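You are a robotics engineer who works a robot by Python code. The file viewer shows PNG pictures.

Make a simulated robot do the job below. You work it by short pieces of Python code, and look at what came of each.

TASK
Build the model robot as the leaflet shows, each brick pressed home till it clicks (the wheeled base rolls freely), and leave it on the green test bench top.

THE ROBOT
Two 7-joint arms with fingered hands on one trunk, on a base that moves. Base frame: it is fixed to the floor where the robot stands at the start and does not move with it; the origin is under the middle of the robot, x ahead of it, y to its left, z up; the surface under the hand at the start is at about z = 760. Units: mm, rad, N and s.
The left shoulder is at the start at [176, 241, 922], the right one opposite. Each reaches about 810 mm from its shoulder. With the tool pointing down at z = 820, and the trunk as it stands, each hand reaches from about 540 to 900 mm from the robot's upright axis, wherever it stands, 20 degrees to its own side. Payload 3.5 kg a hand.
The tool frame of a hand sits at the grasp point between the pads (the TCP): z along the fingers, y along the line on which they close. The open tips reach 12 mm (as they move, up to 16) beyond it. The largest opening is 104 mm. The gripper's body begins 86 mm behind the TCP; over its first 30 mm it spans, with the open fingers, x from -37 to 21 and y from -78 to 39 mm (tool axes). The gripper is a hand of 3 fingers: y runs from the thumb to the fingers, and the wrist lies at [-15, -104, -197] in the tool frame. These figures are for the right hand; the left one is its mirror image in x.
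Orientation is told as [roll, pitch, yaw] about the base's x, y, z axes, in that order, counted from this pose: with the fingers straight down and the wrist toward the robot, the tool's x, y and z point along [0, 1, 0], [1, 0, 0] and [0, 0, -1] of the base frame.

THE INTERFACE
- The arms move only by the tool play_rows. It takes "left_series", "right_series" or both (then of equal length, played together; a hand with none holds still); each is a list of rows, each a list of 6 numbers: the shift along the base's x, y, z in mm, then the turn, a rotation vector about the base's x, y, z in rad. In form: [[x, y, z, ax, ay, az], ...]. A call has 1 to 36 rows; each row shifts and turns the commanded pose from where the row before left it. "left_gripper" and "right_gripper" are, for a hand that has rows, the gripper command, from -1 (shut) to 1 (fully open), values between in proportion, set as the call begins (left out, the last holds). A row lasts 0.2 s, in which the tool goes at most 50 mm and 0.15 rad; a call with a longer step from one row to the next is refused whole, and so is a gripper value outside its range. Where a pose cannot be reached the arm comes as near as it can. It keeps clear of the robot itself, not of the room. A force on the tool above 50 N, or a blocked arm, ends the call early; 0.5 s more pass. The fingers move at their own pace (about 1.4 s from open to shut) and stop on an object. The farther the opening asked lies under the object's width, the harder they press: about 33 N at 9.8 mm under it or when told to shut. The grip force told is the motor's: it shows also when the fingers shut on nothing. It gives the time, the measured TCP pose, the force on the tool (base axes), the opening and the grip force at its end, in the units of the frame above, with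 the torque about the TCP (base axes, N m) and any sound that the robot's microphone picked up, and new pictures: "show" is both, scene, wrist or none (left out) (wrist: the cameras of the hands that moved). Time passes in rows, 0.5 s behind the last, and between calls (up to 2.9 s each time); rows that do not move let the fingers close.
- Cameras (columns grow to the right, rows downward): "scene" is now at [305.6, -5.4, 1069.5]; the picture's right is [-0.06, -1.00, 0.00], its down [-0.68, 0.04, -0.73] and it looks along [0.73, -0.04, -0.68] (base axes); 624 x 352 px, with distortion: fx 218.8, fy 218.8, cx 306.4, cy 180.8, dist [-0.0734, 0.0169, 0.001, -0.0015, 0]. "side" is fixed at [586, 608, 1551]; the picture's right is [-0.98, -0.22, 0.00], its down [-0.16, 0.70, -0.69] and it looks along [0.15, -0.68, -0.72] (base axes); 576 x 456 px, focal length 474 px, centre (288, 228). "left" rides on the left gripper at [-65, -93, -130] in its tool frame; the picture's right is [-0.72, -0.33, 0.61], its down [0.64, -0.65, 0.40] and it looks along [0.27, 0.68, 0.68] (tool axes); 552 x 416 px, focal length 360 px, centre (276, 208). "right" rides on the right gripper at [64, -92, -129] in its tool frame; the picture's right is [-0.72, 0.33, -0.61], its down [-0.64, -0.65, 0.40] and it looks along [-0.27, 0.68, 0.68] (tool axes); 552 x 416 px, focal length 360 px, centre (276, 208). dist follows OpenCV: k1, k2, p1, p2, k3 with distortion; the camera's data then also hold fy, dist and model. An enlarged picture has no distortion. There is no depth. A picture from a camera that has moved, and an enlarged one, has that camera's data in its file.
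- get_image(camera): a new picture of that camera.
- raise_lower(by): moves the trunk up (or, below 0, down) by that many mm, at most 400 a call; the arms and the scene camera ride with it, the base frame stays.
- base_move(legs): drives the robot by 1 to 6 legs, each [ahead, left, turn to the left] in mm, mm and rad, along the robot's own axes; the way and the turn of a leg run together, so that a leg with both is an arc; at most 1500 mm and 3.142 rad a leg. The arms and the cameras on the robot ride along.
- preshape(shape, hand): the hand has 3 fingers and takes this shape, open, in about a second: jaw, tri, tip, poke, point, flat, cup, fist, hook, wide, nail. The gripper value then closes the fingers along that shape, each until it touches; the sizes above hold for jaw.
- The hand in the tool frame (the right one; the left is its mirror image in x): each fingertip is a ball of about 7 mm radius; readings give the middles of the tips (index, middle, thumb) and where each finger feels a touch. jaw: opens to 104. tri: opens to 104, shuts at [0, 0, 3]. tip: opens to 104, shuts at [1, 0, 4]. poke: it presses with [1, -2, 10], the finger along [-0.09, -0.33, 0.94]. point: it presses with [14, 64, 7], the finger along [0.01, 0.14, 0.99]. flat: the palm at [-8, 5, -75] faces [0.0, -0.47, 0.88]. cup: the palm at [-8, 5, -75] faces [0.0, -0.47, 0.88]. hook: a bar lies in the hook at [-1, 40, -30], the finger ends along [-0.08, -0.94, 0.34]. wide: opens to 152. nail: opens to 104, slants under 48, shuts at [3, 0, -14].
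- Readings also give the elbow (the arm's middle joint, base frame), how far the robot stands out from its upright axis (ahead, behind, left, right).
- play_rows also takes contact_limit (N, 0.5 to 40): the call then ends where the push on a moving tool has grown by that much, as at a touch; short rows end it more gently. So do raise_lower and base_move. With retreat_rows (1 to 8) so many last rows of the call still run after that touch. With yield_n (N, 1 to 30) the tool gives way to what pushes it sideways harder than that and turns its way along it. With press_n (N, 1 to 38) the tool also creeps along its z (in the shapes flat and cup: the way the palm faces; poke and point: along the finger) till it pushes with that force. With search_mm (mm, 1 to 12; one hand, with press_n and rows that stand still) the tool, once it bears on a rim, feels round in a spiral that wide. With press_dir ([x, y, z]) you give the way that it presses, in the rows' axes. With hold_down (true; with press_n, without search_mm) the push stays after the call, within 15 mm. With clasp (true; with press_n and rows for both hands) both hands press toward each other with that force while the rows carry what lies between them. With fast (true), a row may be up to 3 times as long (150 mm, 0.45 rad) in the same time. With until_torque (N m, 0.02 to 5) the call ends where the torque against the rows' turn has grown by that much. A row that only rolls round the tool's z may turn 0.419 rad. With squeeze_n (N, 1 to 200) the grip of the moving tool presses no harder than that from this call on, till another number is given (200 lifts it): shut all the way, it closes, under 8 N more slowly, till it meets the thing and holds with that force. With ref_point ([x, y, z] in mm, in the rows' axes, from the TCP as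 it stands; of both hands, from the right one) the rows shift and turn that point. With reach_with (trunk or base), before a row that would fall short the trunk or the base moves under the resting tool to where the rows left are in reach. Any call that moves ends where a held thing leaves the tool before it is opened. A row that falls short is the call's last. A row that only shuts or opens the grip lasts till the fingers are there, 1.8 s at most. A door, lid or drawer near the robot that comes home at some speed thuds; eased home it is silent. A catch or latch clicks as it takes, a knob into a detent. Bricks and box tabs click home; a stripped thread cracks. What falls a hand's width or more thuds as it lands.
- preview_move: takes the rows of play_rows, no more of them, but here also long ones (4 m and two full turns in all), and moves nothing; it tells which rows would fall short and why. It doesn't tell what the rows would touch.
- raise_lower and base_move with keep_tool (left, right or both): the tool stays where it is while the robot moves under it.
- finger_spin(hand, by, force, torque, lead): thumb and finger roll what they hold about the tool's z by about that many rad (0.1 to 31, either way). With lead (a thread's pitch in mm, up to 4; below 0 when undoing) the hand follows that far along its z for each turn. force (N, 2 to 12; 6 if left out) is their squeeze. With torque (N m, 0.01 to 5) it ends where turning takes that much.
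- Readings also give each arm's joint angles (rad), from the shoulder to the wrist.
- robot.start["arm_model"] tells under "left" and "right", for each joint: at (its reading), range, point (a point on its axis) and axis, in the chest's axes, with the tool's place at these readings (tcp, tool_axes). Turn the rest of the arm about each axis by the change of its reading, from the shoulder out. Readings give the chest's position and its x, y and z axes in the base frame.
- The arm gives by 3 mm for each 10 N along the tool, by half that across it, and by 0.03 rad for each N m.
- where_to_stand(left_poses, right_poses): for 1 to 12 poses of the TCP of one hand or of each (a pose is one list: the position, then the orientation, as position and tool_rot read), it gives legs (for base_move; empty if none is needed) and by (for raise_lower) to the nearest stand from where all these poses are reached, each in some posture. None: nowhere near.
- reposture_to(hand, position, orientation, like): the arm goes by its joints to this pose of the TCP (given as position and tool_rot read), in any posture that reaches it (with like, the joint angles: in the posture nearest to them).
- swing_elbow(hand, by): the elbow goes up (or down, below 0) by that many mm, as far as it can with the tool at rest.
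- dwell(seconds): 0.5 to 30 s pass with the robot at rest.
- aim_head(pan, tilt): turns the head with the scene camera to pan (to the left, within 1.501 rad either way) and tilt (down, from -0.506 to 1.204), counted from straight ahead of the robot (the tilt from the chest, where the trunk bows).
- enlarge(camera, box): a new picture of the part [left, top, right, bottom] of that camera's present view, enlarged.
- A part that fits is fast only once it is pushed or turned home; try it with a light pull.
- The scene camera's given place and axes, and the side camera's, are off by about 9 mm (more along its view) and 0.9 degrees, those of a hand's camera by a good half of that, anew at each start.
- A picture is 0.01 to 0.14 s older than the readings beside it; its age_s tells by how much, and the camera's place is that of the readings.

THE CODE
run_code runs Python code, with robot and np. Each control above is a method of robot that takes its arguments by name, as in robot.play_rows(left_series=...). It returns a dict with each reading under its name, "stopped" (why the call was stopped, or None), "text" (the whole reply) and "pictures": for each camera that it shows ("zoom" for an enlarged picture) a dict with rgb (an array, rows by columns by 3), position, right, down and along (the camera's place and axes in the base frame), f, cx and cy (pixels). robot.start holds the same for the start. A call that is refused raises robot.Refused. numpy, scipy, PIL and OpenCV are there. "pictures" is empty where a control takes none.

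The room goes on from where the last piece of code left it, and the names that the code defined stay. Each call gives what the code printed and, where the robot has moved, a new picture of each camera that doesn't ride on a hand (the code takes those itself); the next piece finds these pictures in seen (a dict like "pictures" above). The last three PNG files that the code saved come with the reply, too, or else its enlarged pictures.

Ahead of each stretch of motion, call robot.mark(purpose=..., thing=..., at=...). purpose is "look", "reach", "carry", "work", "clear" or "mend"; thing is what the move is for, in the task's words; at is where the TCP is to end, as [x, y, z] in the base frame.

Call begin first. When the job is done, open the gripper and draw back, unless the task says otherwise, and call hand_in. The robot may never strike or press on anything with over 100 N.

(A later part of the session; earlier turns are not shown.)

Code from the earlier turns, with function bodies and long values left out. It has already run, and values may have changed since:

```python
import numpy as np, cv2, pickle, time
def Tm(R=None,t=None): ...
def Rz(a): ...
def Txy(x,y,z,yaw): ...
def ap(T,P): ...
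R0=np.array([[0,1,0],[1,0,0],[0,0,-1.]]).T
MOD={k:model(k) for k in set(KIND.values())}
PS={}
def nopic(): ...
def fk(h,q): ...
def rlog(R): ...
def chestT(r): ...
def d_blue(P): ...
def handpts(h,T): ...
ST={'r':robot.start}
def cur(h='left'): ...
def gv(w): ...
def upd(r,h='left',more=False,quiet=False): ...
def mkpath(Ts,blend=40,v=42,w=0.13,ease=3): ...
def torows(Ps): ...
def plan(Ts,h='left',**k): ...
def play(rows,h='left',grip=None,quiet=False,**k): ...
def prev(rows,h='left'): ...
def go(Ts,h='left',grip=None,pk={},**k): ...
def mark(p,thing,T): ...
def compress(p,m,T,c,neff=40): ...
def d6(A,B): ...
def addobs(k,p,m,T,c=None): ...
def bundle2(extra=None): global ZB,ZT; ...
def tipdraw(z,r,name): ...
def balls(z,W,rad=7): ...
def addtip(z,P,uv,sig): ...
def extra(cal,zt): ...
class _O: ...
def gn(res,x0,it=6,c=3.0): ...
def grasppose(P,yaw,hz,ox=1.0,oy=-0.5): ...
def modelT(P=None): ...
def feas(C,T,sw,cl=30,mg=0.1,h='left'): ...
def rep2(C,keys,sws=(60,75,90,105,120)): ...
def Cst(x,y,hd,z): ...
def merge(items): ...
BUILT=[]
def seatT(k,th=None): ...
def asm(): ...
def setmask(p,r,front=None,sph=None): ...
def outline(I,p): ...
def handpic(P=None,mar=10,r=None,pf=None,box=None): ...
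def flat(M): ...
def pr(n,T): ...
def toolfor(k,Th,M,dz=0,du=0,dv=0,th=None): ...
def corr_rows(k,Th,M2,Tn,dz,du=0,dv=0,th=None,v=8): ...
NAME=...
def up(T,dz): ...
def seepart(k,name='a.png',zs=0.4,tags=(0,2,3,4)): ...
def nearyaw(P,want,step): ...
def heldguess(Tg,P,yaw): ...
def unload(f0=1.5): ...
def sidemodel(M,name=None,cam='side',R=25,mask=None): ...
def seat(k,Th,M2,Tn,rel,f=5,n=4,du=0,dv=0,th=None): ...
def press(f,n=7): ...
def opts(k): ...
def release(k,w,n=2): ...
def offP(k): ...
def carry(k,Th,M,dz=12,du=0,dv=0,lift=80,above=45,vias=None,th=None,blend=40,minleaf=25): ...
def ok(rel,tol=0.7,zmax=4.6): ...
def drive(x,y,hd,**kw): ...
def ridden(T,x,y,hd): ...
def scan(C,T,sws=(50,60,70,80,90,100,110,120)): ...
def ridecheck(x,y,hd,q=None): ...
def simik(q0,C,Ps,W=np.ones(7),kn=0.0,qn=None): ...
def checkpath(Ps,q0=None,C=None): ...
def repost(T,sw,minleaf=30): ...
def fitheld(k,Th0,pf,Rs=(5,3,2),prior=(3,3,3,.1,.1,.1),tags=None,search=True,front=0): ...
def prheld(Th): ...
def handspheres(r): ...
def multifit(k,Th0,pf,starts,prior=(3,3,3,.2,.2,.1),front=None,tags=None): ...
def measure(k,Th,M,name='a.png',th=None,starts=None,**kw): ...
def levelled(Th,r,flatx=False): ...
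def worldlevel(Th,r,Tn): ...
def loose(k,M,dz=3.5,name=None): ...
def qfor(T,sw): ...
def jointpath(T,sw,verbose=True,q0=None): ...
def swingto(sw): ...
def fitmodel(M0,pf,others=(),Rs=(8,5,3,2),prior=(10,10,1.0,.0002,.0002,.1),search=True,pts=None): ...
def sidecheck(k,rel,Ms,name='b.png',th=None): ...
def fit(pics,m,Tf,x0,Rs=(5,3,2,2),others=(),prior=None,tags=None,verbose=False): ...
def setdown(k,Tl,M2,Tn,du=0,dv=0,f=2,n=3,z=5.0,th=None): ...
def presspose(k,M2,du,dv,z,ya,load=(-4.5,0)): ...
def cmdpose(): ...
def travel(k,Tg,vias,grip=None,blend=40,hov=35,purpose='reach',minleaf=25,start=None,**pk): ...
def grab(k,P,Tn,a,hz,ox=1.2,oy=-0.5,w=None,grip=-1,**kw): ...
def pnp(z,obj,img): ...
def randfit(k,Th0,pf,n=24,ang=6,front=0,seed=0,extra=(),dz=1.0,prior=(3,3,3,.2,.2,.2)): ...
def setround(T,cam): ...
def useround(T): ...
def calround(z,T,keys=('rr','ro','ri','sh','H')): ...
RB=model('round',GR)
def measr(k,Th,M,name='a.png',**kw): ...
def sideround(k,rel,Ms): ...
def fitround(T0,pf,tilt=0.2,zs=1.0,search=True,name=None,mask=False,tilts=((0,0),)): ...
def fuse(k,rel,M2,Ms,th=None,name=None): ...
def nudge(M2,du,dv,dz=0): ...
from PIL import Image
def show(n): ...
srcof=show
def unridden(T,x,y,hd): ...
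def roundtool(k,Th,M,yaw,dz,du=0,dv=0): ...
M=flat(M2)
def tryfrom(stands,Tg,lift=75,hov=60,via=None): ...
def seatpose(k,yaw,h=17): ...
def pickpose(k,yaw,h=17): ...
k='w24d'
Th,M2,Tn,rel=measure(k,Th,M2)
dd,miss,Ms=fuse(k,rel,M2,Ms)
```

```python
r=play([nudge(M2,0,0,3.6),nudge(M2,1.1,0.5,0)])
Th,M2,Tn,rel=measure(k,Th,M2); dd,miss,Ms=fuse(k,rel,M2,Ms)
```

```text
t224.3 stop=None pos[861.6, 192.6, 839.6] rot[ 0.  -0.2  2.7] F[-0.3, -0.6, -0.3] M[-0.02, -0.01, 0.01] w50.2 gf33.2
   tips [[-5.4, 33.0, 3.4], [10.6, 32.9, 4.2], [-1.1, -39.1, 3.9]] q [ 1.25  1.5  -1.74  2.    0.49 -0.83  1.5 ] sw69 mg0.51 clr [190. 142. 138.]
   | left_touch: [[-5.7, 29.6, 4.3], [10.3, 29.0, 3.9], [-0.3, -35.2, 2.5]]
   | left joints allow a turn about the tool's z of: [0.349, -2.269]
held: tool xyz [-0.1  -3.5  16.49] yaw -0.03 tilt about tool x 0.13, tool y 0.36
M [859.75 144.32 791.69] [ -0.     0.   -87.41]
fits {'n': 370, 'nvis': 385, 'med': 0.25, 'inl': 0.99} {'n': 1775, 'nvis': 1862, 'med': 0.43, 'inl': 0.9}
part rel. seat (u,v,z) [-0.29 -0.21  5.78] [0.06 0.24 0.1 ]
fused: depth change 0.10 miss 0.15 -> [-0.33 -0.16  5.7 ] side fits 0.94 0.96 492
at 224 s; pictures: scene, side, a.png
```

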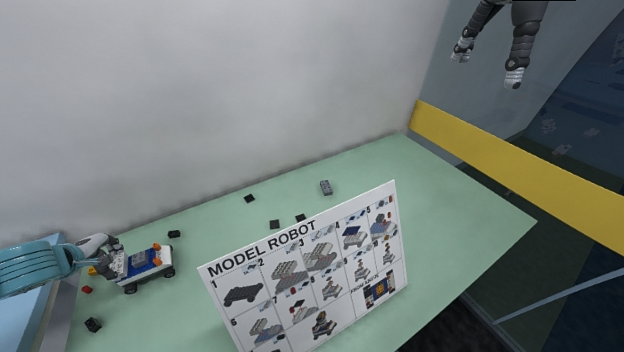

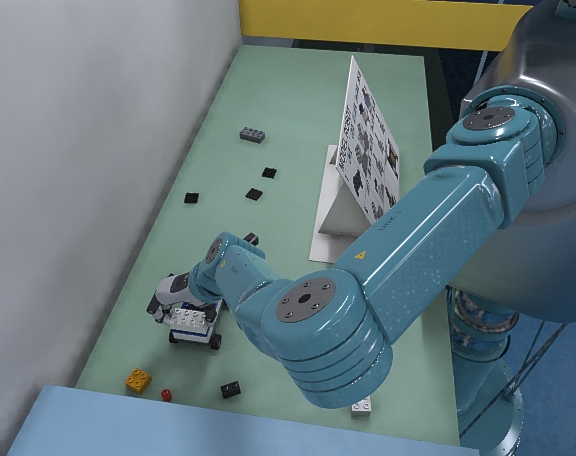

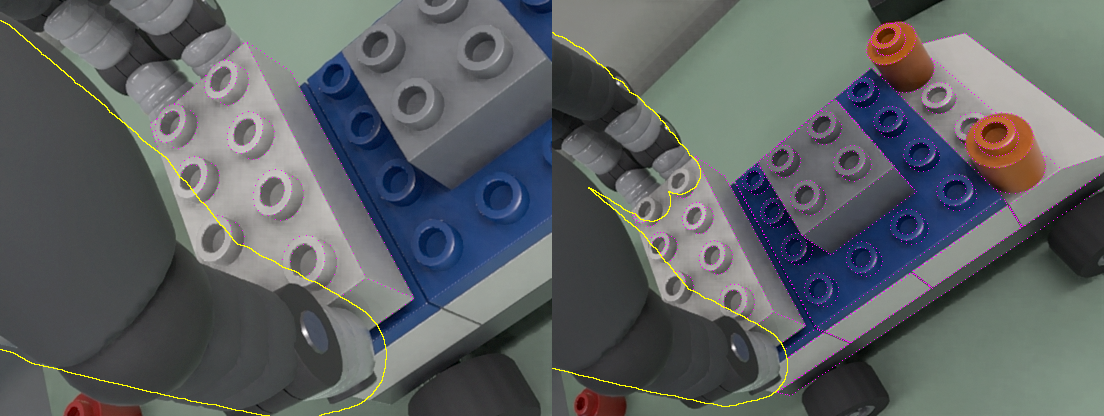

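```python
r=press(4,4)
Th,M2,Tn,rel=measure(k,Th,M2)
if ok(rel,0.6,3.95):
    r=press(32,9); Th,M2,Tn,rel=measure(k,Tm(None,[0,0,-2.5])@Th,M2,starts=[(0,0,0),(1.5,0,0),(-1.5,0,0),(0,3,0),(0,-3,0)])
```

```text
t225.4 stop=None pos[861.5, 193.4, 835.8] rot[-0.1 -0.2  2.7] F[-1.8, -1.1, 4.7] M[0.0, 0.07, 0.01] w50.2 gf32.7
   tips [[-5.4, 33.0, 3.4], [10.6, 32.9, 4.2], [-0.8, -38.8, 3.2]] q [ 1.25  1.5  -1.74  1.99  0.48 -0.82  1.51] sw69 mg0.52 clr [191. 141. 137.]
   | left_mean force: [-0.95, -0.13, 2.07]
   | left_touch: [[-6.0, 28.3, 3.7], [10.0, 27.7, 3.6], [0.5, -35.1, 3.2]]
   | left joints allow a turn about the tool's z of: [0.349, -2.269]
held: tool xyz [-0.1  -3.51 16.31] yaw -0.14 tilt about tool x 0.19, tool y 0.19
M [860.11 145.03 791.49] [ -0.    0.  -87.6]
fits {'n': 360, 'nvis': 383, 'med': 0.25, 'inl': 0.99} {'n': 1773, 'nvis': 1847, 'med': 0.39, 'inl': 0.9}
part rel. seat (u,v,z) [-0.16 -0.17  3.57] [0.11 0.01 0.15]
t227.7 stop=None pos[863.9, 191.0, 830.9] rot[-0.5 -0.9  2.6] F[-3.4, 0.5, 29.3] M[0.02, 0.14, -0.01] w51.8 gf33.4
   tips [[-6.2, 29.7, 2.9], [11.2, 30.8, 2.7], [-0.2, -41.1, 2.4]] q [ 1.22  1.47 -1.74  1.96  0.44 -0.8   1.55] sw68 mg0.55 clr [192. 140. 138.]
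   | left_mean force: [-3.32, -0.27, 24.49]
   | left_touch: [[-6.5, 25.7, 2.8], [10.8, 25.9, 3.3], [-0.5, -37.3, 3.2]]
   | left joints allow a turn about the tool's z of: [0.349, -2.269]
   | heard: click
held: tool xyz [ 0.17 -5.42 12.46] yaw -0.15 tilt about tool x 0.83, tool y 0.39
M [860.46 142.65 793.08] [-0.000e+00  1.000e-02 -8.762e+01]
fits {'n': 261, 'nvis': 270, 'med': 0.26, 'inl': 0.98} {'n': 1708, 'nvis': 1784, 'med': 0.44, 'inl': 0.88}
part rel. seat (u,v,z) [-0.27  0.17 -0.41] [ 0.13 -0.11  0.13]
at 228 s; pictures: scene, side, a.png
```

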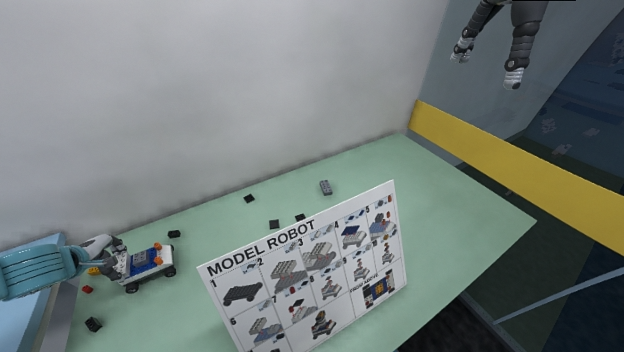

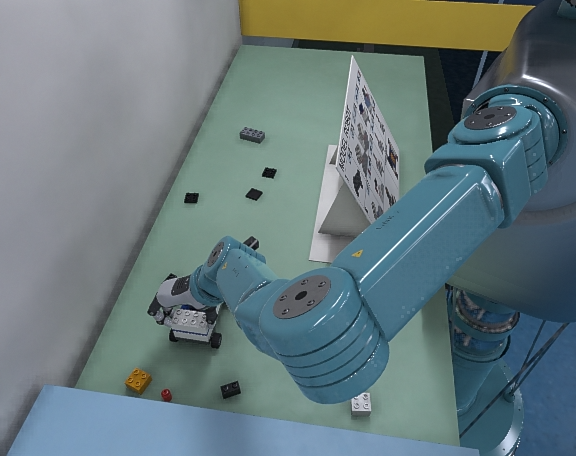

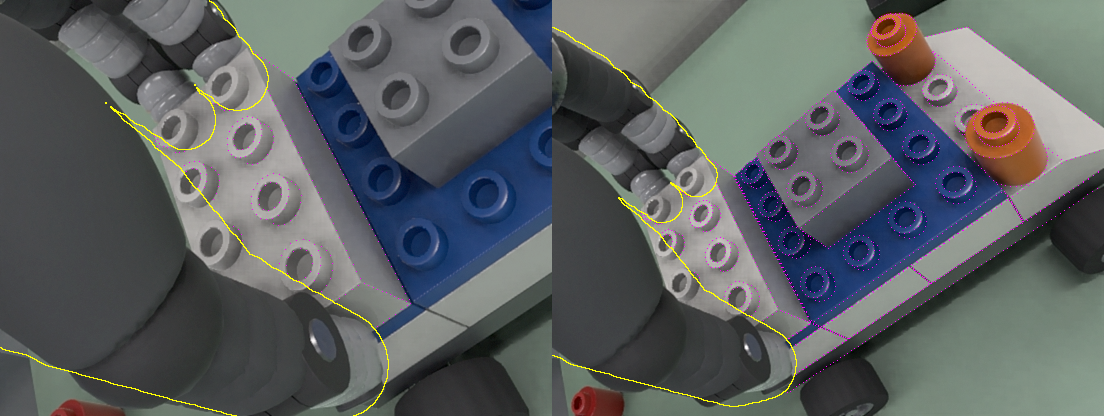

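```python
BUILT.append('w24d'); M=flat(M2)
r=release('w24d',80)
go([up(cur(),48)],v=24)
k='red'; P=offP(k); a=np.radians(3); Tg=grasppose(P,a,18.8,-0.8,-1.5); mark('reach',NAME[k],Tg)
upd(robot.preshape(shape='tip',hand='left'),quiet=True)
r=travel(k,Tg,[up(Tg,85)],grip=gv(27),hov=35)
pf=handpic(); T,z,info=fitround(Txy(*PS[k]),pf,tilt=1e-4,zs=0.1,name='a.png'); MOD['round']=RB; pr('red',T); print(info); Image.fromarray(pf['rgb']).save('b.png')
```

```text
t228.6 stop=None pos[860.6, 194.2, 832.5] rot[-0.1 -0.5  2.8] F[0.6, -1.1, 0.4] M[0.02, -0.12, 0.03] w50.1 gf32.6
   tips [[-6.1, 30.5, 4.0], [11.2, 30.8, 2.7], [-1.0, -41.9, 2.9]] q [ 1.22  1.49 -1.73  1.99  0.45 -0.82  1.53] sw68 mg0.53 clr [193. 141. 135.]
   | left_touch: [[-5.7, 28.0, 3.6], [11.2, 26.9, 3.2], [-0.3, -37.0, 2.5]]
   | left joints allow a turn about the tool's z of: [0.349, -2.269]
t231.5 stop=None pos[861.2, 194.5, 879.8] rot[-0.3  0.2  2.7] F[0.5, 0.7, 0.3] M[-0.01, 0.01, 0.01] w79.2 gf0.1
   tips [[-5.2, 47.2, 4.2], [10.8, 47.4, 4.2], [-0.2, -47.8, 2.9]] q [ 1.29  1.57 -1.65  2.07  0.63 -0.89  1.37] sw74 mg0.44 clr [186. 141. 155.]
   | left joints allow a turn about the tool's z of: [0.524, -2.094]
min leaf 197 wall 124 blue 24 joint margin 0.46; end [271.0, 123.5, 24.1, 0.8, 58.1] maxdq 0.13
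t234.9 stop=None pos[872.6, 308.7, 811.3] rot[ 0.1 -0.1  2.9] F[-0.6, -0.4, -0.1] M[-0.02, 0.01, 0.02] w24.6 gf0.2
   tips [[-0.9, 14.0, 3.5], [7.3, -3.7, -48.9], [-0.2, -18.3, 1.0]] q [ 1.14  1.61 -1.75  1.71  0.57 -0.44  1.33] sw58 mg0.80 clr [271. 123.  22.]
   | left joints allow a turn about the tool's z of: [0.175, -2.967]
red [868.78 306.23 759.05] [  0.     0.   -24.52]
{'n': 178, 'nvis': 199, 'med': 0.25660879805447057, 'inl': 0.9438202247191011}
at 235 s; pictures: scene, side, a.png, b.png
```

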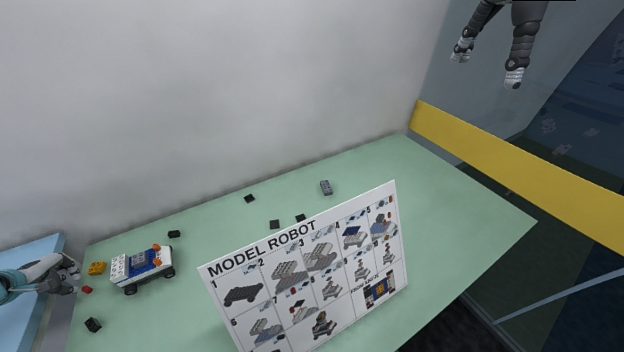

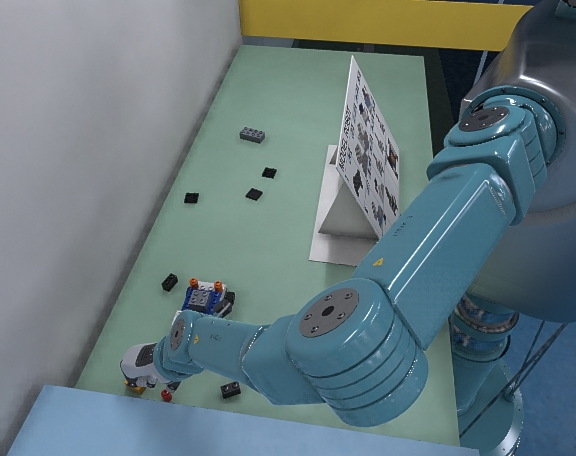

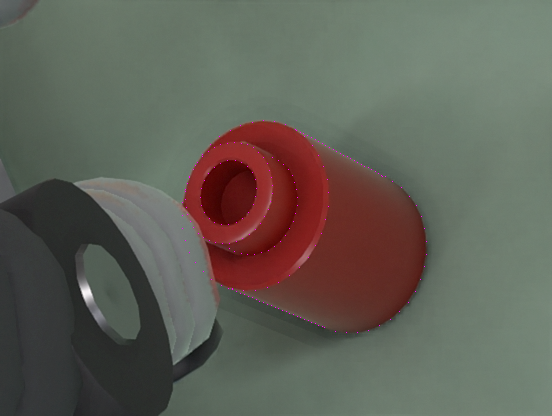

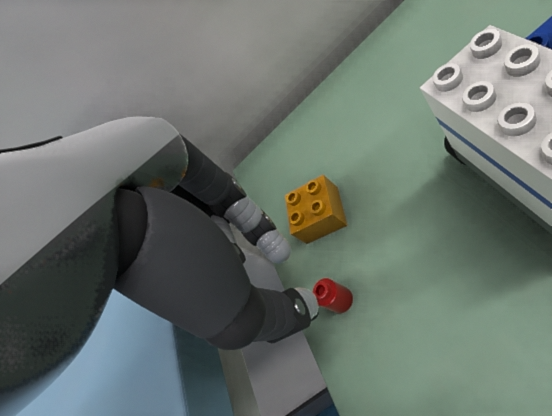

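```python
g=robot.get_image(camera='left'); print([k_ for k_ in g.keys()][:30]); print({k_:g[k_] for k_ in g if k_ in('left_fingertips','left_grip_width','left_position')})
Pp=np.r_[T[:3,3],0.]; Tn=pf['tool']; Tg=grasppose(Pp,a,18.8,-0.8,-1.5); Ps=mkpath([Tn,Tg],v=16,ease=2); print(checkpath(Ps))
srcof('d_blue')
Q=simik(ST['r']['left_joint angles'],chestT(ST['r']),Ps); C=chestT(ST['r']); Tt,Pj,Xj=fk('left',Q[-1]); print(ap(C,Pj).round(0)); hp,hr=handpts('left',C@Tt); print((d_blue(hp)-hr).round(0))
```

```text
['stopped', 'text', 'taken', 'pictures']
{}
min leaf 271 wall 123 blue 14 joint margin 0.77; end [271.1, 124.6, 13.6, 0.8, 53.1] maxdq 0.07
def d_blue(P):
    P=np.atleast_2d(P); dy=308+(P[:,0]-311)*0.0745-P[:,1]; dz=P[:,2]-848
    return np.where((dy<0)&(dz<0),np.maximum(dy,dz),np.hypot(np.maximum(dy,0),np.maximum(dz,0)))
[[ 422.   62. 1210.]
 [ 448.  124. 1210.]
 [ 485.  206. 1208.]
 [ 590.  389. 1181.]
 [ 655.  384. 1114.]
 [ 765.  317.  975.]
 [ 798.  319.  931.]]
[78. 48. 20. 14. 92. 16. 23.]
at 235 s; pictures: none, as the robot has not moved
```

```python
r=upd(robot.dwell(seconds=0.5))
pf=handpic(); T,z,info=fitround(Txy(*PS[k]),pf,tilt=1e-4,zs=0.1,name=None); MOD['round']=RB; pr('red',T); nopic()
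```

```text
t235.4 stop=None pos[872.6, 308.3, 811.5] rot[ 0.1 -0.1  2.9] F[0.6, 0.5, -0.2] M[-0.01, 0.03, 0.0] w25.5 gf0.0
   tips [[0.1, 20.1, 3.7], [9.2, -3.8, -46.8], [0.5, -22.6, 2.4]] q [ 1.14  1.61 -1.75  1.71  0.57 -0.44  1.33] sw58 mg0.80 clr [271. 123.  22.]
   | left_mean force: [0.24, 0.09, -0.04]
red [868.88 306.27 759.06] [  0.    -0.   -24.52]
at 235 s; pictures: scene, side, z.png
```

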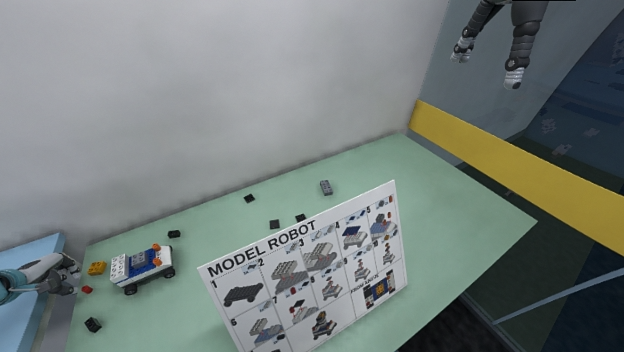

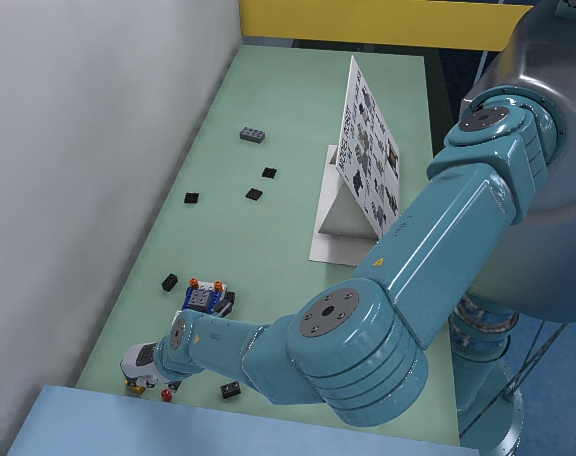

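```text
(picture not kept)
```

```python
Pp=np.r_[T[:3,3],0.]; Tn=pf['tool']
Th=grab(k,Pp,Tn,a,19.4,-0.6,-1.5,squeeze_n=6)
pf=handpic(); Tr,z,info=fitround(pf['tool']@Th,pf,name='a.png'); MOD['round']=RB; Th=np.linalg.inv(pf['tool'])@Tr; prheld(Th); pr('red',Tr); print(info)
for yw in (3,-15,-30):
    th,Tg=roundtool(k,Th,M,yw,12); Ps=plan([up(cur(),100),up(Tg,30),Tg],blend=35,v=36); print(yw,checkpath(Ps),prev(torows(Ps)))
```

```text
t237.6 stop=None pos[868.7, 306.9, 780.3] rot[0.2 0.  3.3] F[0.0, 0.8, -0.2] M[0.0, -0.03, 0.0] w12.5 gf5.8
   tips [[-1.9, 12.6, 4.7], [9.2, -3.9, -49.4], [-0.5, -12.6, 3.3]] q [ 1.09  1.53 -1.79  1.65  0.39 -0.41  1.55] sw53 mg0.78 clr [271. 126.  15.]
   | left_mean force: [-0.1, -0.1, 0.19]
   | left_touch: [[0.1, 7.5, 3.3], -, [-0.7, -6.7, 2.3]]
   | left joints allow a turn about the tool's z of: [0.175, -2.793]
held: tool xyz [-0.51  0.57 20.17] yaw 0.00 tilt about tool x -0.13, tool y -0.30
red [869.72 306.95 760.15] [-0.19 -0.13  3.31]
{'n': 130, 'nvis': 193, 'med': 0.30882753742996394, 'inl': 0.8923076923076924}
3 min leaf 174 wall 126 blue 17 joint margin 0.34; end [174.7, 167.6, 143.5, 0.4, 70.6] maxdq 0.17 every row is in reach
-15 min leaf 195 wall 126 blue 17 joint margin 0.40; end [195.3, 168.5, 134.4, 0.4, 68.2] maxdq 0.17 every row is in reach
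-30 min leaf 219 wall 126 blue 17 joint margin 0.48; end [220.1, 171.8, 124.3, 0.5, 66.8] maxdq 0.16 every row is in reach
at 238 s; pictures: scene, side, a.png
```

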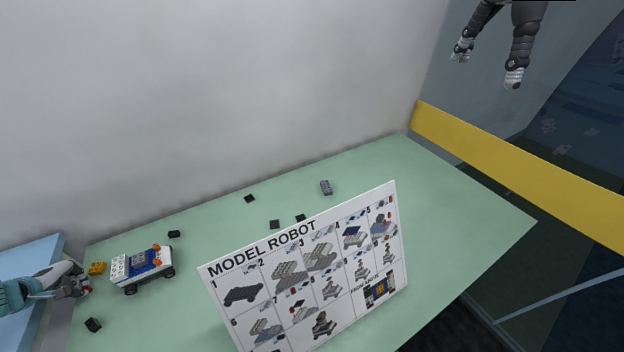

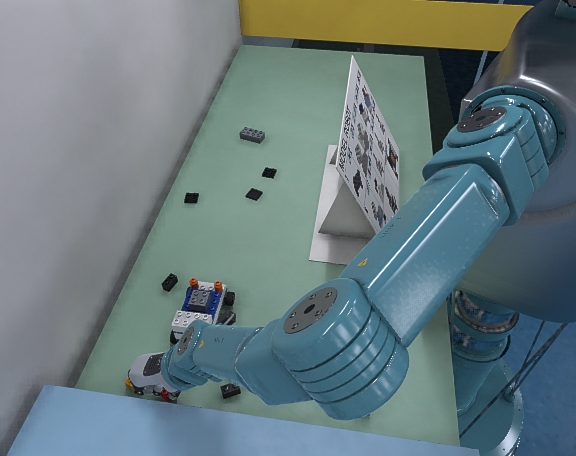

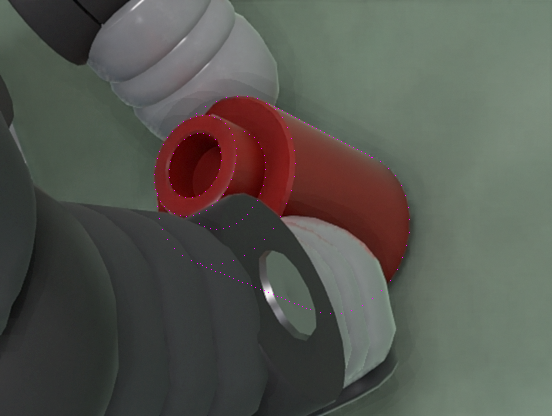

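```python
th,Tg=roundtool(k,Th,M,3,9); Ps=plan([up(cur(),100),up(Tg,25),Tg],blend=30,v=32); print(checkpath(Ps))
mark('carry',NAME[k],toolfor(k,Th,M,0,th=th)); r=play(torows(Ps))
Th,M2,Tn,rel=measr(k,Th,M); Ms=sidemodel(M); dd,miss,Ms=fuse(k,rel,M2,Ms,name='b.png'); MOD['round']=RB
```

```text
min leaf 174 wall 126 blue 17 joint margin 0.35; end [175.1, 167.6, 142.1, 0.4, 70.3] maxdq 0.15
t240.0 stop=None pos[834.8, 197.4, 864.7] rot[ 0.2 -0.2  2.9] F[-1.1, 0.2, 0.5] M[0.0, -0.01, 0.01] w10.9 gf6.0
   tips [[-1.9, 12.6, 4.7], [8.9, -3.4, -58.8], [-0.5, -12.6, 3.3]] q [ 1.24  1.6  -1.69  2.14  0.5  -0.89  1.48] sw70 mg0.37 clr [174. 167. 143.]
   | left_touch: [[-0.6, 8.5, 4.5], -, [0.4, -6.2, 2.7]]
   | left joints allow a turn about the tool's z of: [0.524, -2.094]
held: tool xyz [-0.19  0.3  20.54] yaw -0.01 tilt about tool x 1.60, tool y 0.08
M [857.87 145.67 791.95] [ 0.000e+00  1.000e-02 -8.656e+01]
fits {'n': 128, 'nvis': 192, 'med': 0.45, 'inl': 0.92} {'n': 2201, 'nvis': 2284, 'med': 0.32, 'inl': 0.9}
part rel. seat (u,v,z) [3.43 4.23 8.36] [-1.43  0.24 -0.55]
side M [859.76 145.86 791.3 ] [  0.    0.  -86.6]
{'n': 1406, 'nvis': 2551, 'med': 0.48, 'inl': 0.88}
fused: depth change -1.11 miss 0.03 -> [3.82 3.63 9.19] side fits 0.91 0.88 173
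at 240 s; pictures: scene, side, a.png, b.png
```

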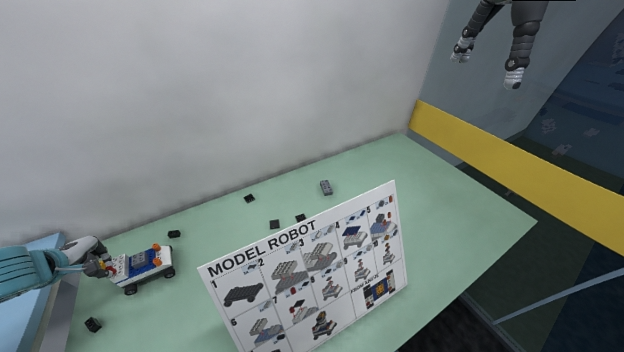

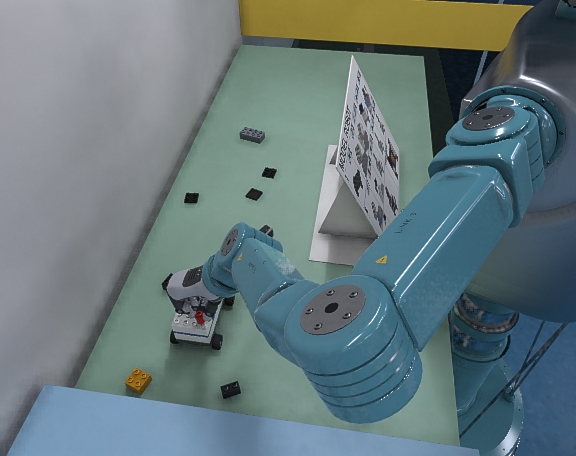

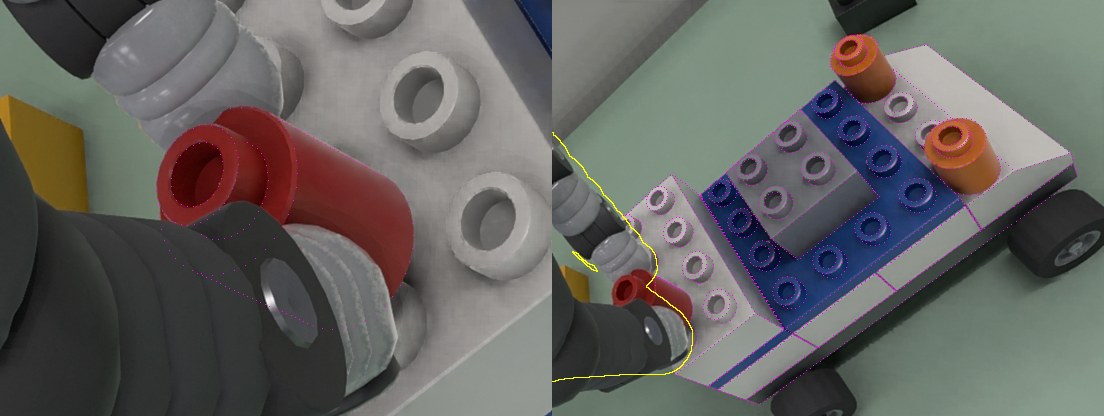

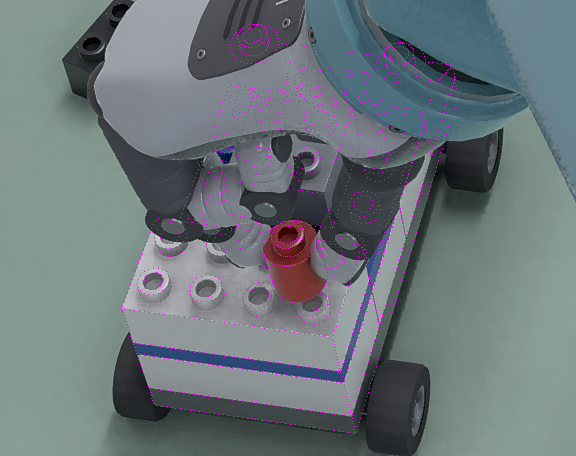

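```python
def fixTh(Th,dd,M2,Tn):
    Tp=Tn@Th; Tp=Tp.copy(); Tp[:3,3]+=M2[:3,:3]@dd; return np.linalg.inv(Tn)@Tp
def hover(k,Th,M2,Tn,z=5.4,du=0,dv=0,th=None):
    Tg=toolfor(k,Th,M2,z,du,dv,th); mark('carry',NAME[k],toolfor(k,Th,M2,3.6,th=th))
    d=np.r_[(Tg-Tn)[:3,3],rlog(Tg[:3,:3]@Tn[:3,:3].T)]
    return play([np.r_[d[:2]*0.6,d[2]*0.3,d[3:]*0.6],np.r_[d[:2]*0.4,d[2]*0.45,d[3:]*0.4],[0,0,d[2]*0.25,0,0,0]])
Tf=fixTh(Th,dd,M2,Tn); th,_=roundtool(k,Tf,M2,3,5)
r=hover(k,Tf,M2,Tn,5.5,th=th)
Th,M2,Tn,rel=measr(k,Th,M2); dd,miss,Ms=fuse(k,rel,M2,Ms,name='b.png'); MOD['round']=RB
```

```text
t240.8 stop=None pos[829.5, 200.6, 861.5] rot[-0.2 -1.4  2.8] F[-0.4, 0.7, 0.6] M[0.01, -0.01, 0.0] w10.9 gf6.7
   tips [[-1.9, 12.6, 4.7], [8.9, -3.4, -58.8], [-0.5, -12.6, 3.3]] q [ 1.22  1.62 -1.71  2.16  0.43 -0.87  1.54] sw69 mg0.35 clr [176. 173. 137.]
   | left_touch: [[-0.7, 8.0, 4.2], -, [-0.1, -6.9, 3.2]]
   | left joints allow a turn about the tool's z of: [0.524, -1.92]
held: tool xyz [-0.22  0.4  20.61] yaw -0.00 tilt about tool x 1.54, tool y -0.04
M [857.51 145.59 792.2 ] [  0.     0.   -86.58]
fits {'n': 131, 'nvis': 193, 'med': 0.33, 'inl': 0.79} {'n': 2192, 'nvis': 2276, 'med': 0.34, 'inl': 0.9}
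part rel. seat (u,v,z) [-0.78  0.25  4.01] [-0.08 -0.24 -0.61]
fused: depth change -1.13 miss 0.02 -> [-0.39 -0.39  4.86] side fits 0.92 0.89 170
at 241 s; pictures: scene, side, a.png, b.png
```

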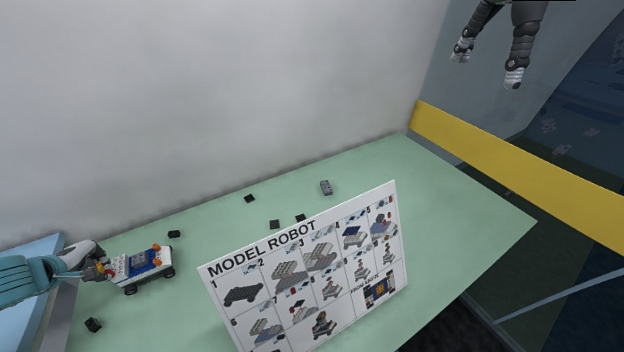

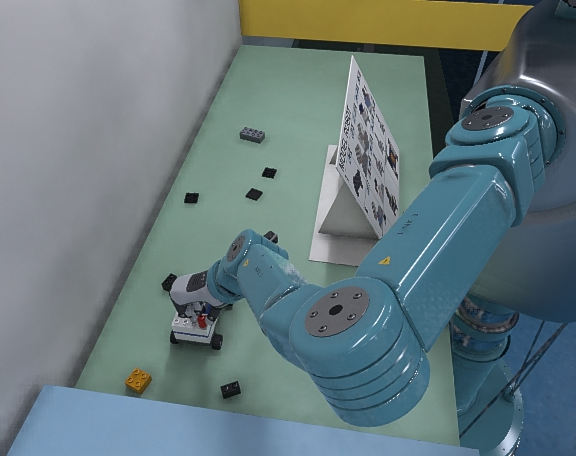

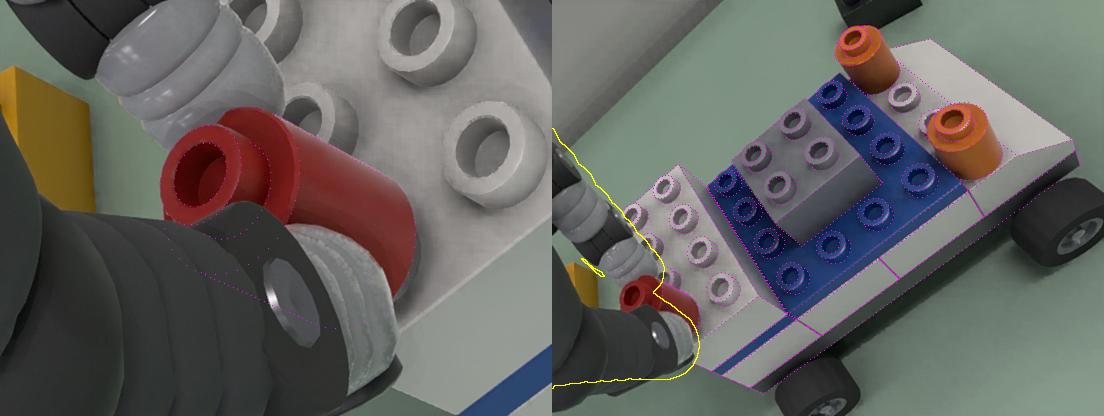

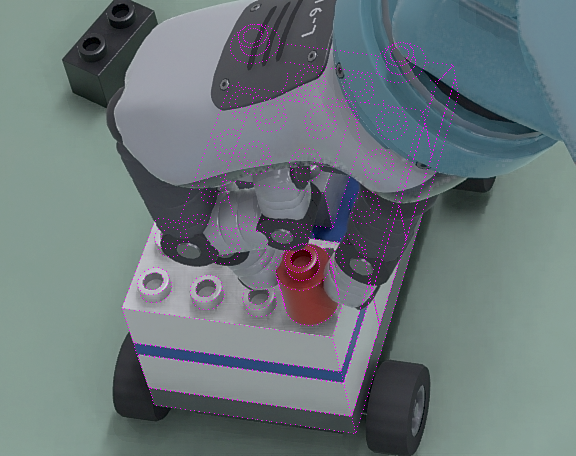

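```python
mark('work',NAME[k],toolfor(k,Th,M2,0,th=th))
r=play([nudge(M2,0.35,0.3,0),[0]*6,[0]*6,[0]*6],press_n=2,press_dir=[0,0,-1],squeeze_n=8)
Th,M2,Tn,rel=measr(k,Th,M2); dd,miss,Ms=fuse(k,rel,M2,Ms); MOD['round']=RB
rf=rel.copy(); rf[:3,3]+=dd
if abs(rf[0,3])<0.6 and abs(rf[1,3])<0.6 and rf[2,3]<3.9:
    r=press(6,7); Th,M2,Tn,rel=measr(k,Th,M2); dd,miss,Ms=fuse(k,rel,M2,Ms,name='b.png'); MOD['round']=RB
```

```text
t241.8 stop=None pos[831.1, 202.3, 860.1] rot[-0.2 -1.5  2.9] F[-0.5, 0.4, 1.9] M[0.01, 0.05, -0.01] w10.3 gf8.2
   tips [[-0.3, 12.6, 3.7], [8.9, -3.4, -58.8], [0.3, -12.0, 3.0]] q [ 1.22  1.62 -1.71  2.15  0.43 -0.87  1.54] sw69 mg0.36 clr [176. 172. 137.]
   | left_mean force: [0.19, 0.01, 0.89]
   | left_touch: [[0.3, 8.6, 3.9], -, [-0.1, -6.4, 3.5]]
   | left joints allow a turn about the tool's z of: [0.524, -1.92]
held: tool xyz [-1.000e-02  4.800e-01  2.042e+01] yaw -0.01 tilt about tool x 2.59, tool y 0.24
M [858.11 145.7  791.84] [ 0.000e+00  1.000e-02 -8.656e+01]
fits {'n': 126, 'nvis': 193, 'med': 0.4, 'inl': 0.79} {'n': 2212, 'nvis': 2291, 'med': 0.4, 'inl': 0.9}
part rel. seat (u,v,z) [-0.94  1.41  3.09] [-1.1   0.03 -0.54]
fused: depth change -1.24 miss 0.05 -> [-0.5   0.71  4.01] side fits 0.91 0.89 165
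at 242 s; pictures: scene, side, a.png
```

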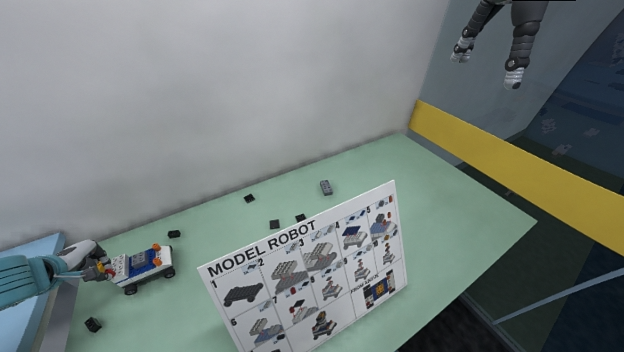

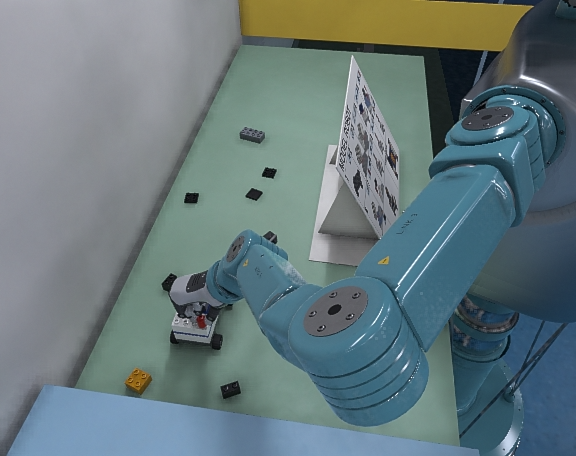

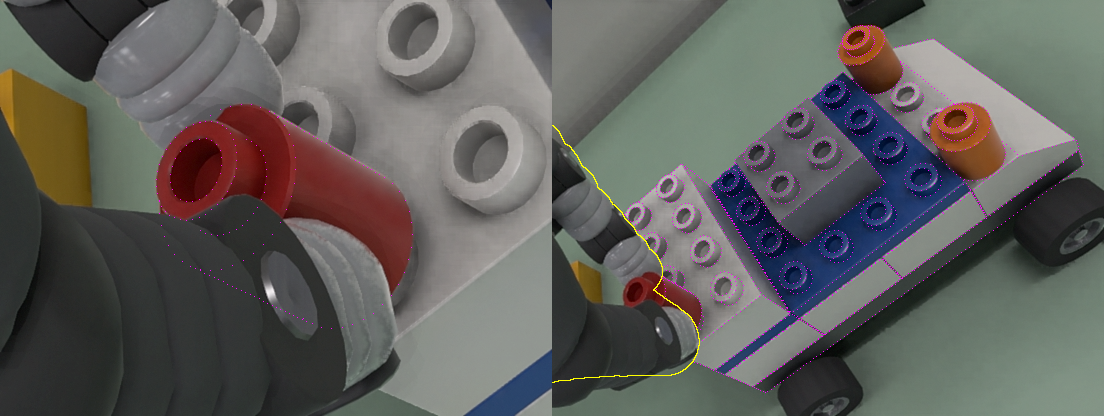

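```python
r=play([nudge(M2,0.55,-0.75,0),[0]*6,[0]*6],press_n=2.5,press_dir=[0,0,-1])
Th,M2,Tn,rel=measr(k,Th,M2); dd,miss,Ms=fuse(k,rel,M2,Ms); MOD['round']=RB
rf=rel.copy(); rf[:3,3]+=dd
if abs(rf[0,3])<0.6 and abs(rf[1,3])<0.6 and rf[2,3]<3.9:
    r=press(6,7); Th,M2,Tn,rel=measr(k,Th,M2); dd,miss,Ms=fuse(k,rel,M2,Ms,name='b.png'); MOD['round']=RB
```

```text
t242.7 stop=None pos[828.7, 200.0, 858.9] rot[-0.2 -1.5  2.9] F[0.7, -0.1, 2.7] M[0.01, -0.01, 0.01] w10.1 gf8.2
   tips [[-0.3, 12.6, 3.7], [8.9, -3.4, -58.8], [0.3, -12.0, 3.0]] q [ 1.22  1.62 -1.71  2.16  0.42 -0.87  1.55] sw68 mg0.36 clr [175. 173. 138.]
   | left_mean force: [0.25, -0.15, 1.41]
   | left_touch: [[0.4, 9.1, 3.7], -, [1.0, -6.4, 3.1]]
   | left joints allow a turn about the tool's z of: [0.524, -1.92]
held: tool xyz [-0.03  0.55 20.19] yaw -0.02 tilt about tool x 1.78, tool y 0.52
M [857.27 144.92 791.92] [ 0.000e+00  1.000e-02 -8.662e+01]
fits {'n': 122, 'nvis': 192, 'med': 0.3, 'inl': 0.89} {'n': 2207, 'nvis': 2282, 'med': 0.35, 'inl': 0.9}
part rel. seat (u,v,z) [-0.45  0.19  2.46] [-0.27  0.31 -0.54]
fused: depth change -0.79 miss 0.05 -> [-0.17 -0.26  3.05] side fits 0.92 0.88 162
t244.3 stop=None pos[829.8, 199.8, 855.4] rot[-0.2 -1.6  2.9] F[-0.9, 1.0, 5.1] M[-0.03, 0.04, -0.03] w11.3 gf7.6
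   tips [[-0.6, 12.9, 3.7], [8.9, -3.4, -58.8], [0.3, -12.9, 2.9]] q [ 1.21  1.61 -1.72  2.15  0.4  -0.86  1.56] sw68 mg0.36 clr [176. 173. 136.]
   | left_mean force: [-0.01, -0.09, 3.39]
   | left_touch: [[0.0, 8.1, 4.1], -, [0.3, -6.8, 3.1]]
   | left joints allow a turn about the tool's z of: [0.524, -1.92]
   | heard: click
held: tool xyz [-0.43  0.88 19.81] yaw -0.00 tilt about tool x 0.29, tool y -0.37
M [858.23 144.46 792.04] [  0.     0.   -86.56]
fits {'n': 122, 'nvis': 193, 'med': 0.26, 'inl': 0.93} {'n': 2191, 'nvis': 2260, 'med': 0.37, 'inl': 0.9}
part rel. seat (u,v,z) [-0.31  0.62 -0.82] [ 1.33 -0.61 -0.58]
fused: depth change -1.11 miss 0.21 -> [ 0.08 -0.01 -0.  ] side fits 0.92 0.87 164
at 244 s; pictures: scene, side, a.png, b.png
```

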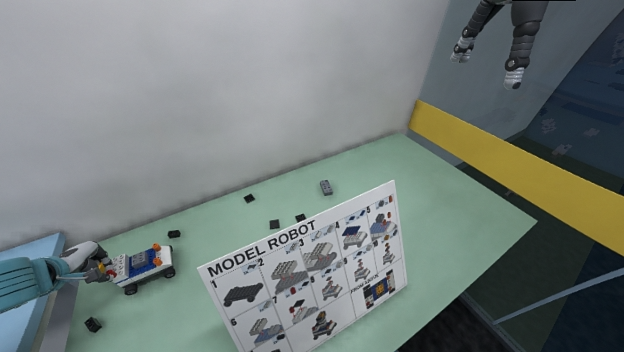

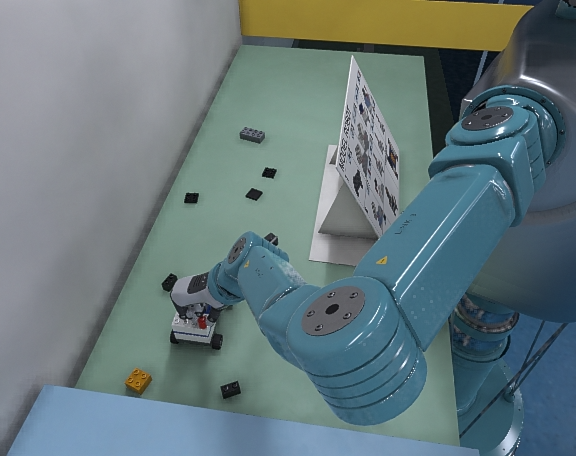

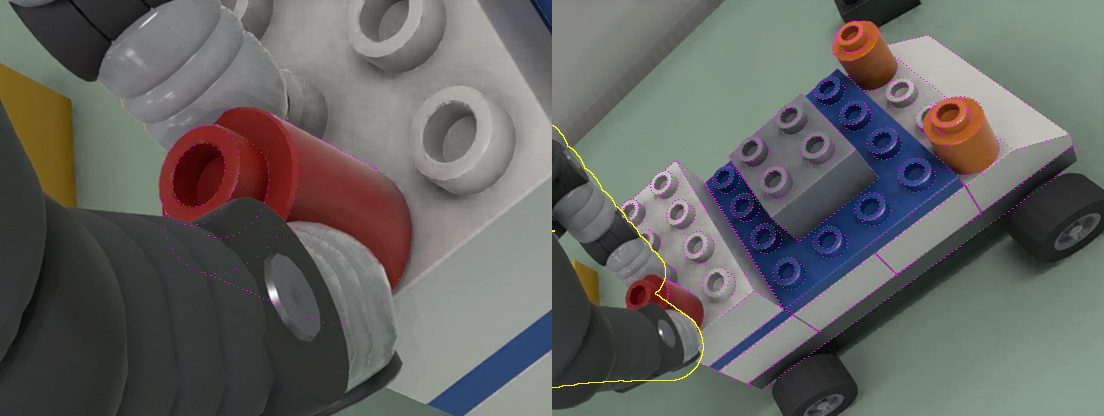

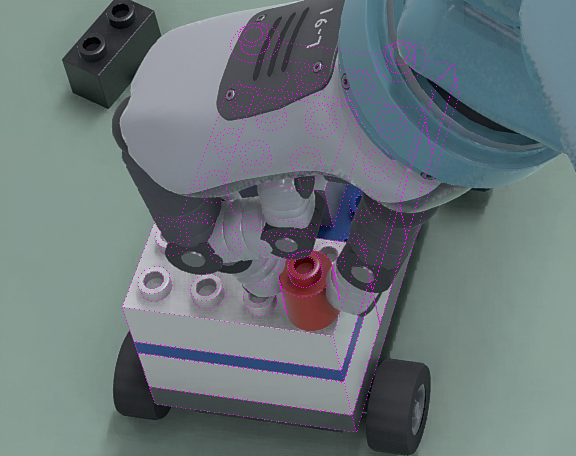

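```python
BUILT.append('red'); M=flat(M2)
k='tile'; P=offP(k)
def roundtrip(stands,Tg,Tp,lift=40,hov=45,vias=(),back=()):
    r=ST['r']; C=chestT(r); q0=np.array(r['left_joint angles']); T0=cur(); Tl=up(T0,lift); ql=simik(q0,C,mkpath([T0,Tl]))[-1] if lift else q0
    X,Y,Hd=r['robot x, y, heading']
    for st in stands:
        st=st or (X,Y,np.degrees(Hd)); B=Txy(st[0],st[1],0,np.radians(st[2]))@np.linalg.inv(Txy(X,Y,0,Hd)); Tr=B@Tl
        Ps=mkpath([Tr]+list(vias)+[up(Tg,hov+50),Tg]); print(np.round(st),'TCP',Tr[:3,3].round(0),'\n   out ',checkpath(Ps,q0=ql,C=B@C)); q=simik(ql,B@C,Ps)[-1]
        Ps=mkpath([Tg,up(Tg,110)]+list(back)+[up(Tp,50),Tp]); print('   back',checkpath(Ps,q0=q,C=B@C))
for yw in (-105,-15):
    a=nearyaw(P,yw,np.pi/2); Tg=grasppose(P,a,-0.5,1.5); print('yaw',np.degrees(a))
    roundtrip([None,(298,-90,-25),(298,-110,-28)],Tg,seatpose('tile',-87,0))
```

```text
yaw -104.9177822421881
[298. -73. -23.] TCP [830. 200. 895.] 
   out  min leaf 54 wall 130 blue 165 joint margin 0.29; end [54.4, 129.9, 327.8, 0.5, 98.6] maxdq 0.24
   back min leaf 72 wall 121 blue 97 joint margin 0.55; end [270.3, 121.3, 97.1, 0.5, 72.4] maxdq 0.16
[298 -90 -25] TCP [840. 161. 895.] 
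   out  min leaf 79 wall 130 blue 197 joint margin 0.29; end [79.4, 129.9, 311.2, 0.7, 94.7] maxdq 0.23
   back min leaf 90 wall 121 blue 97 joint margin 0.46; end [253.5, 121.3, 97.1, 0.5, 68.1] maxdq 0.13
[ 298 -110  -28] TCP [853. 112. 895.] 
   out  min leaf 77 wall 130 blue 239 joint margin 0.30; end [91.7, 129.9, 305.3, 0.9, 91.0] maxdq 0.22
   back min leaf 101 wall 121 blue 97 joint margin 0.35; end [234.1, 121.3, 97.1, 0.3, 62.2] maxdq 0.12
yaw -14.91778224218809
[298. -73. -23.] TCP [830. 200. 895.] 
   out  min leaf 37 wall 169 blue 167 joint margin 0.28; end [37.5, 169.5, 294.8, 0.6, 95.8] maxdq 0.14
   back min leaf 41 wall 121 blue 97 joint margin 0.47; end [270.4, 121.3, 97.1, 0.5, 68.6] maxdq 0.48
[298 -90 -25] TCP [840. 161. 895.] 
   out  min leaf 46 wall 165 blue 202 joint margin 0.28; end [45.7, 169.5, 295.3, 0.8, 94.3] maxdq 0.13
   back min leaf 49 wall 121 blue 97 joint margin 0.40; end [253.6, 121.3, 97.1, 0.4, 64.8] maxdq 0.50
[ 298 -110  -28] TCP [853. 112. 895.] 
   out  min leaf 54 wall 156 blue 245 joint margin 0.29; end [54.2, 169.5, 298.4, 0.9, 92.2] maxdq 0.13
   back min leaf 57 wall 121 blue 97 joint margin 0.31; end [234.1, 121.3, 97.1, 0.3, 60.1] maxdq 0.54
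at 244 s; pictures: none, as the robot has not moved
```

```python
mark('clear',NAME['red'],up(cur(),45)); unload()
play([[0,0,0.7,0,0,0]]*2,grip=gv(26),squeeze_n=200,quiet=True)
go([up(cur(),44)],v=24)
k='tile'; a=nearyaw(P,-105,np.pi/2); Tg=grasppose(P,a,-0.5,1.5); mark('reach',NAME[k],Tg)
upd(robot.preshape(shape='nail',hand='left'),quiet=True)
Tv=up(cur(),0); Tv=Tm(Rz(np.radians(-35))@R0,[850,40,905])
r=travel(k,Tg,[Tv,up(Tg,95)],grip=gv(42),hov=32,blend=50)
Pp,Tn=seepart(k)
```

```text
t244.7 stop=None pos[829.7, 200.0, 855.9] rot[-0.1 -1.5  2.9] F[-0.1, 0.4, 0.6] M[0.01, 0.02, -0.04] w11.3 gf8.4
   tips [[-0.6, 12.9, 3.7], [8.9, -3.4, -58.8], [0.3, -12.9, 2.9]] q [ 1.21  1.61 -1.72  2.15  0.41 -0.86  1.56] sw68 mg0.36 clr [176. 173. 136.]
   | left_touch: [[0.0, 9.4, 4.0], -, [0.2, -6.7, 2.7]]
   | left joints allow a turn about the tool's z of: [0.524, -1.92]
t247.5 stop=None pos[829.3, 199.3, 901.1] rot[-0.3 -1.5  2.9] F[-0.5, 0.2, 0.5] M[0.0, -0.02, -0.02] w24.1 gf0.1
   tips [[-0.1, 20.4, 4.4], [8.5, -4.5, -48.1], [0.5, -20.3, 3.2]] q [ 1.26  1.69 -1.62  2.23  0.57 -0.93  1.42] sw73 mg0.28 clr [172. 174. 160.]
   | left joints allow a turn about the tool's z of: [0.524, -1.92]
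min leaf 84 wall 130 blue 169 joint margin 0.28; end [88.2, 129.8, 312.8, 0.6, 98.9] maxdq 0.23
t253.3 stop=None pos[857.2, -225.1, 790.0] rot[ 1.000e-01 -3.000e-01 -1.049e+02] F[-1.0, 0.1, 0.6] M[-0.01, 0.02, -0.02] w41.9 gf0.0
   tips [[-0.9, 27.5, -14.2], [8.4, -4.1, -47.3], [-2.0, -29.3, -14.8]] q [ 1.23  0.24 -1.42  0.74  1.88 -0.94 -1.23] sw101 mg0.64 clr [ 87. 131. 309.]
   | left joints allow a turn about the tool's z of: [0.175, -0.349]
tile seen [ 860.  -224.7  759.1] d [-0.7  1.2 -0. ] dyaw 0.1 {'n': 58, 'nvis': 69, 'med': 0.15, 'inl': 0.88}
at 253 s; pictures: scene, side, a.png
```

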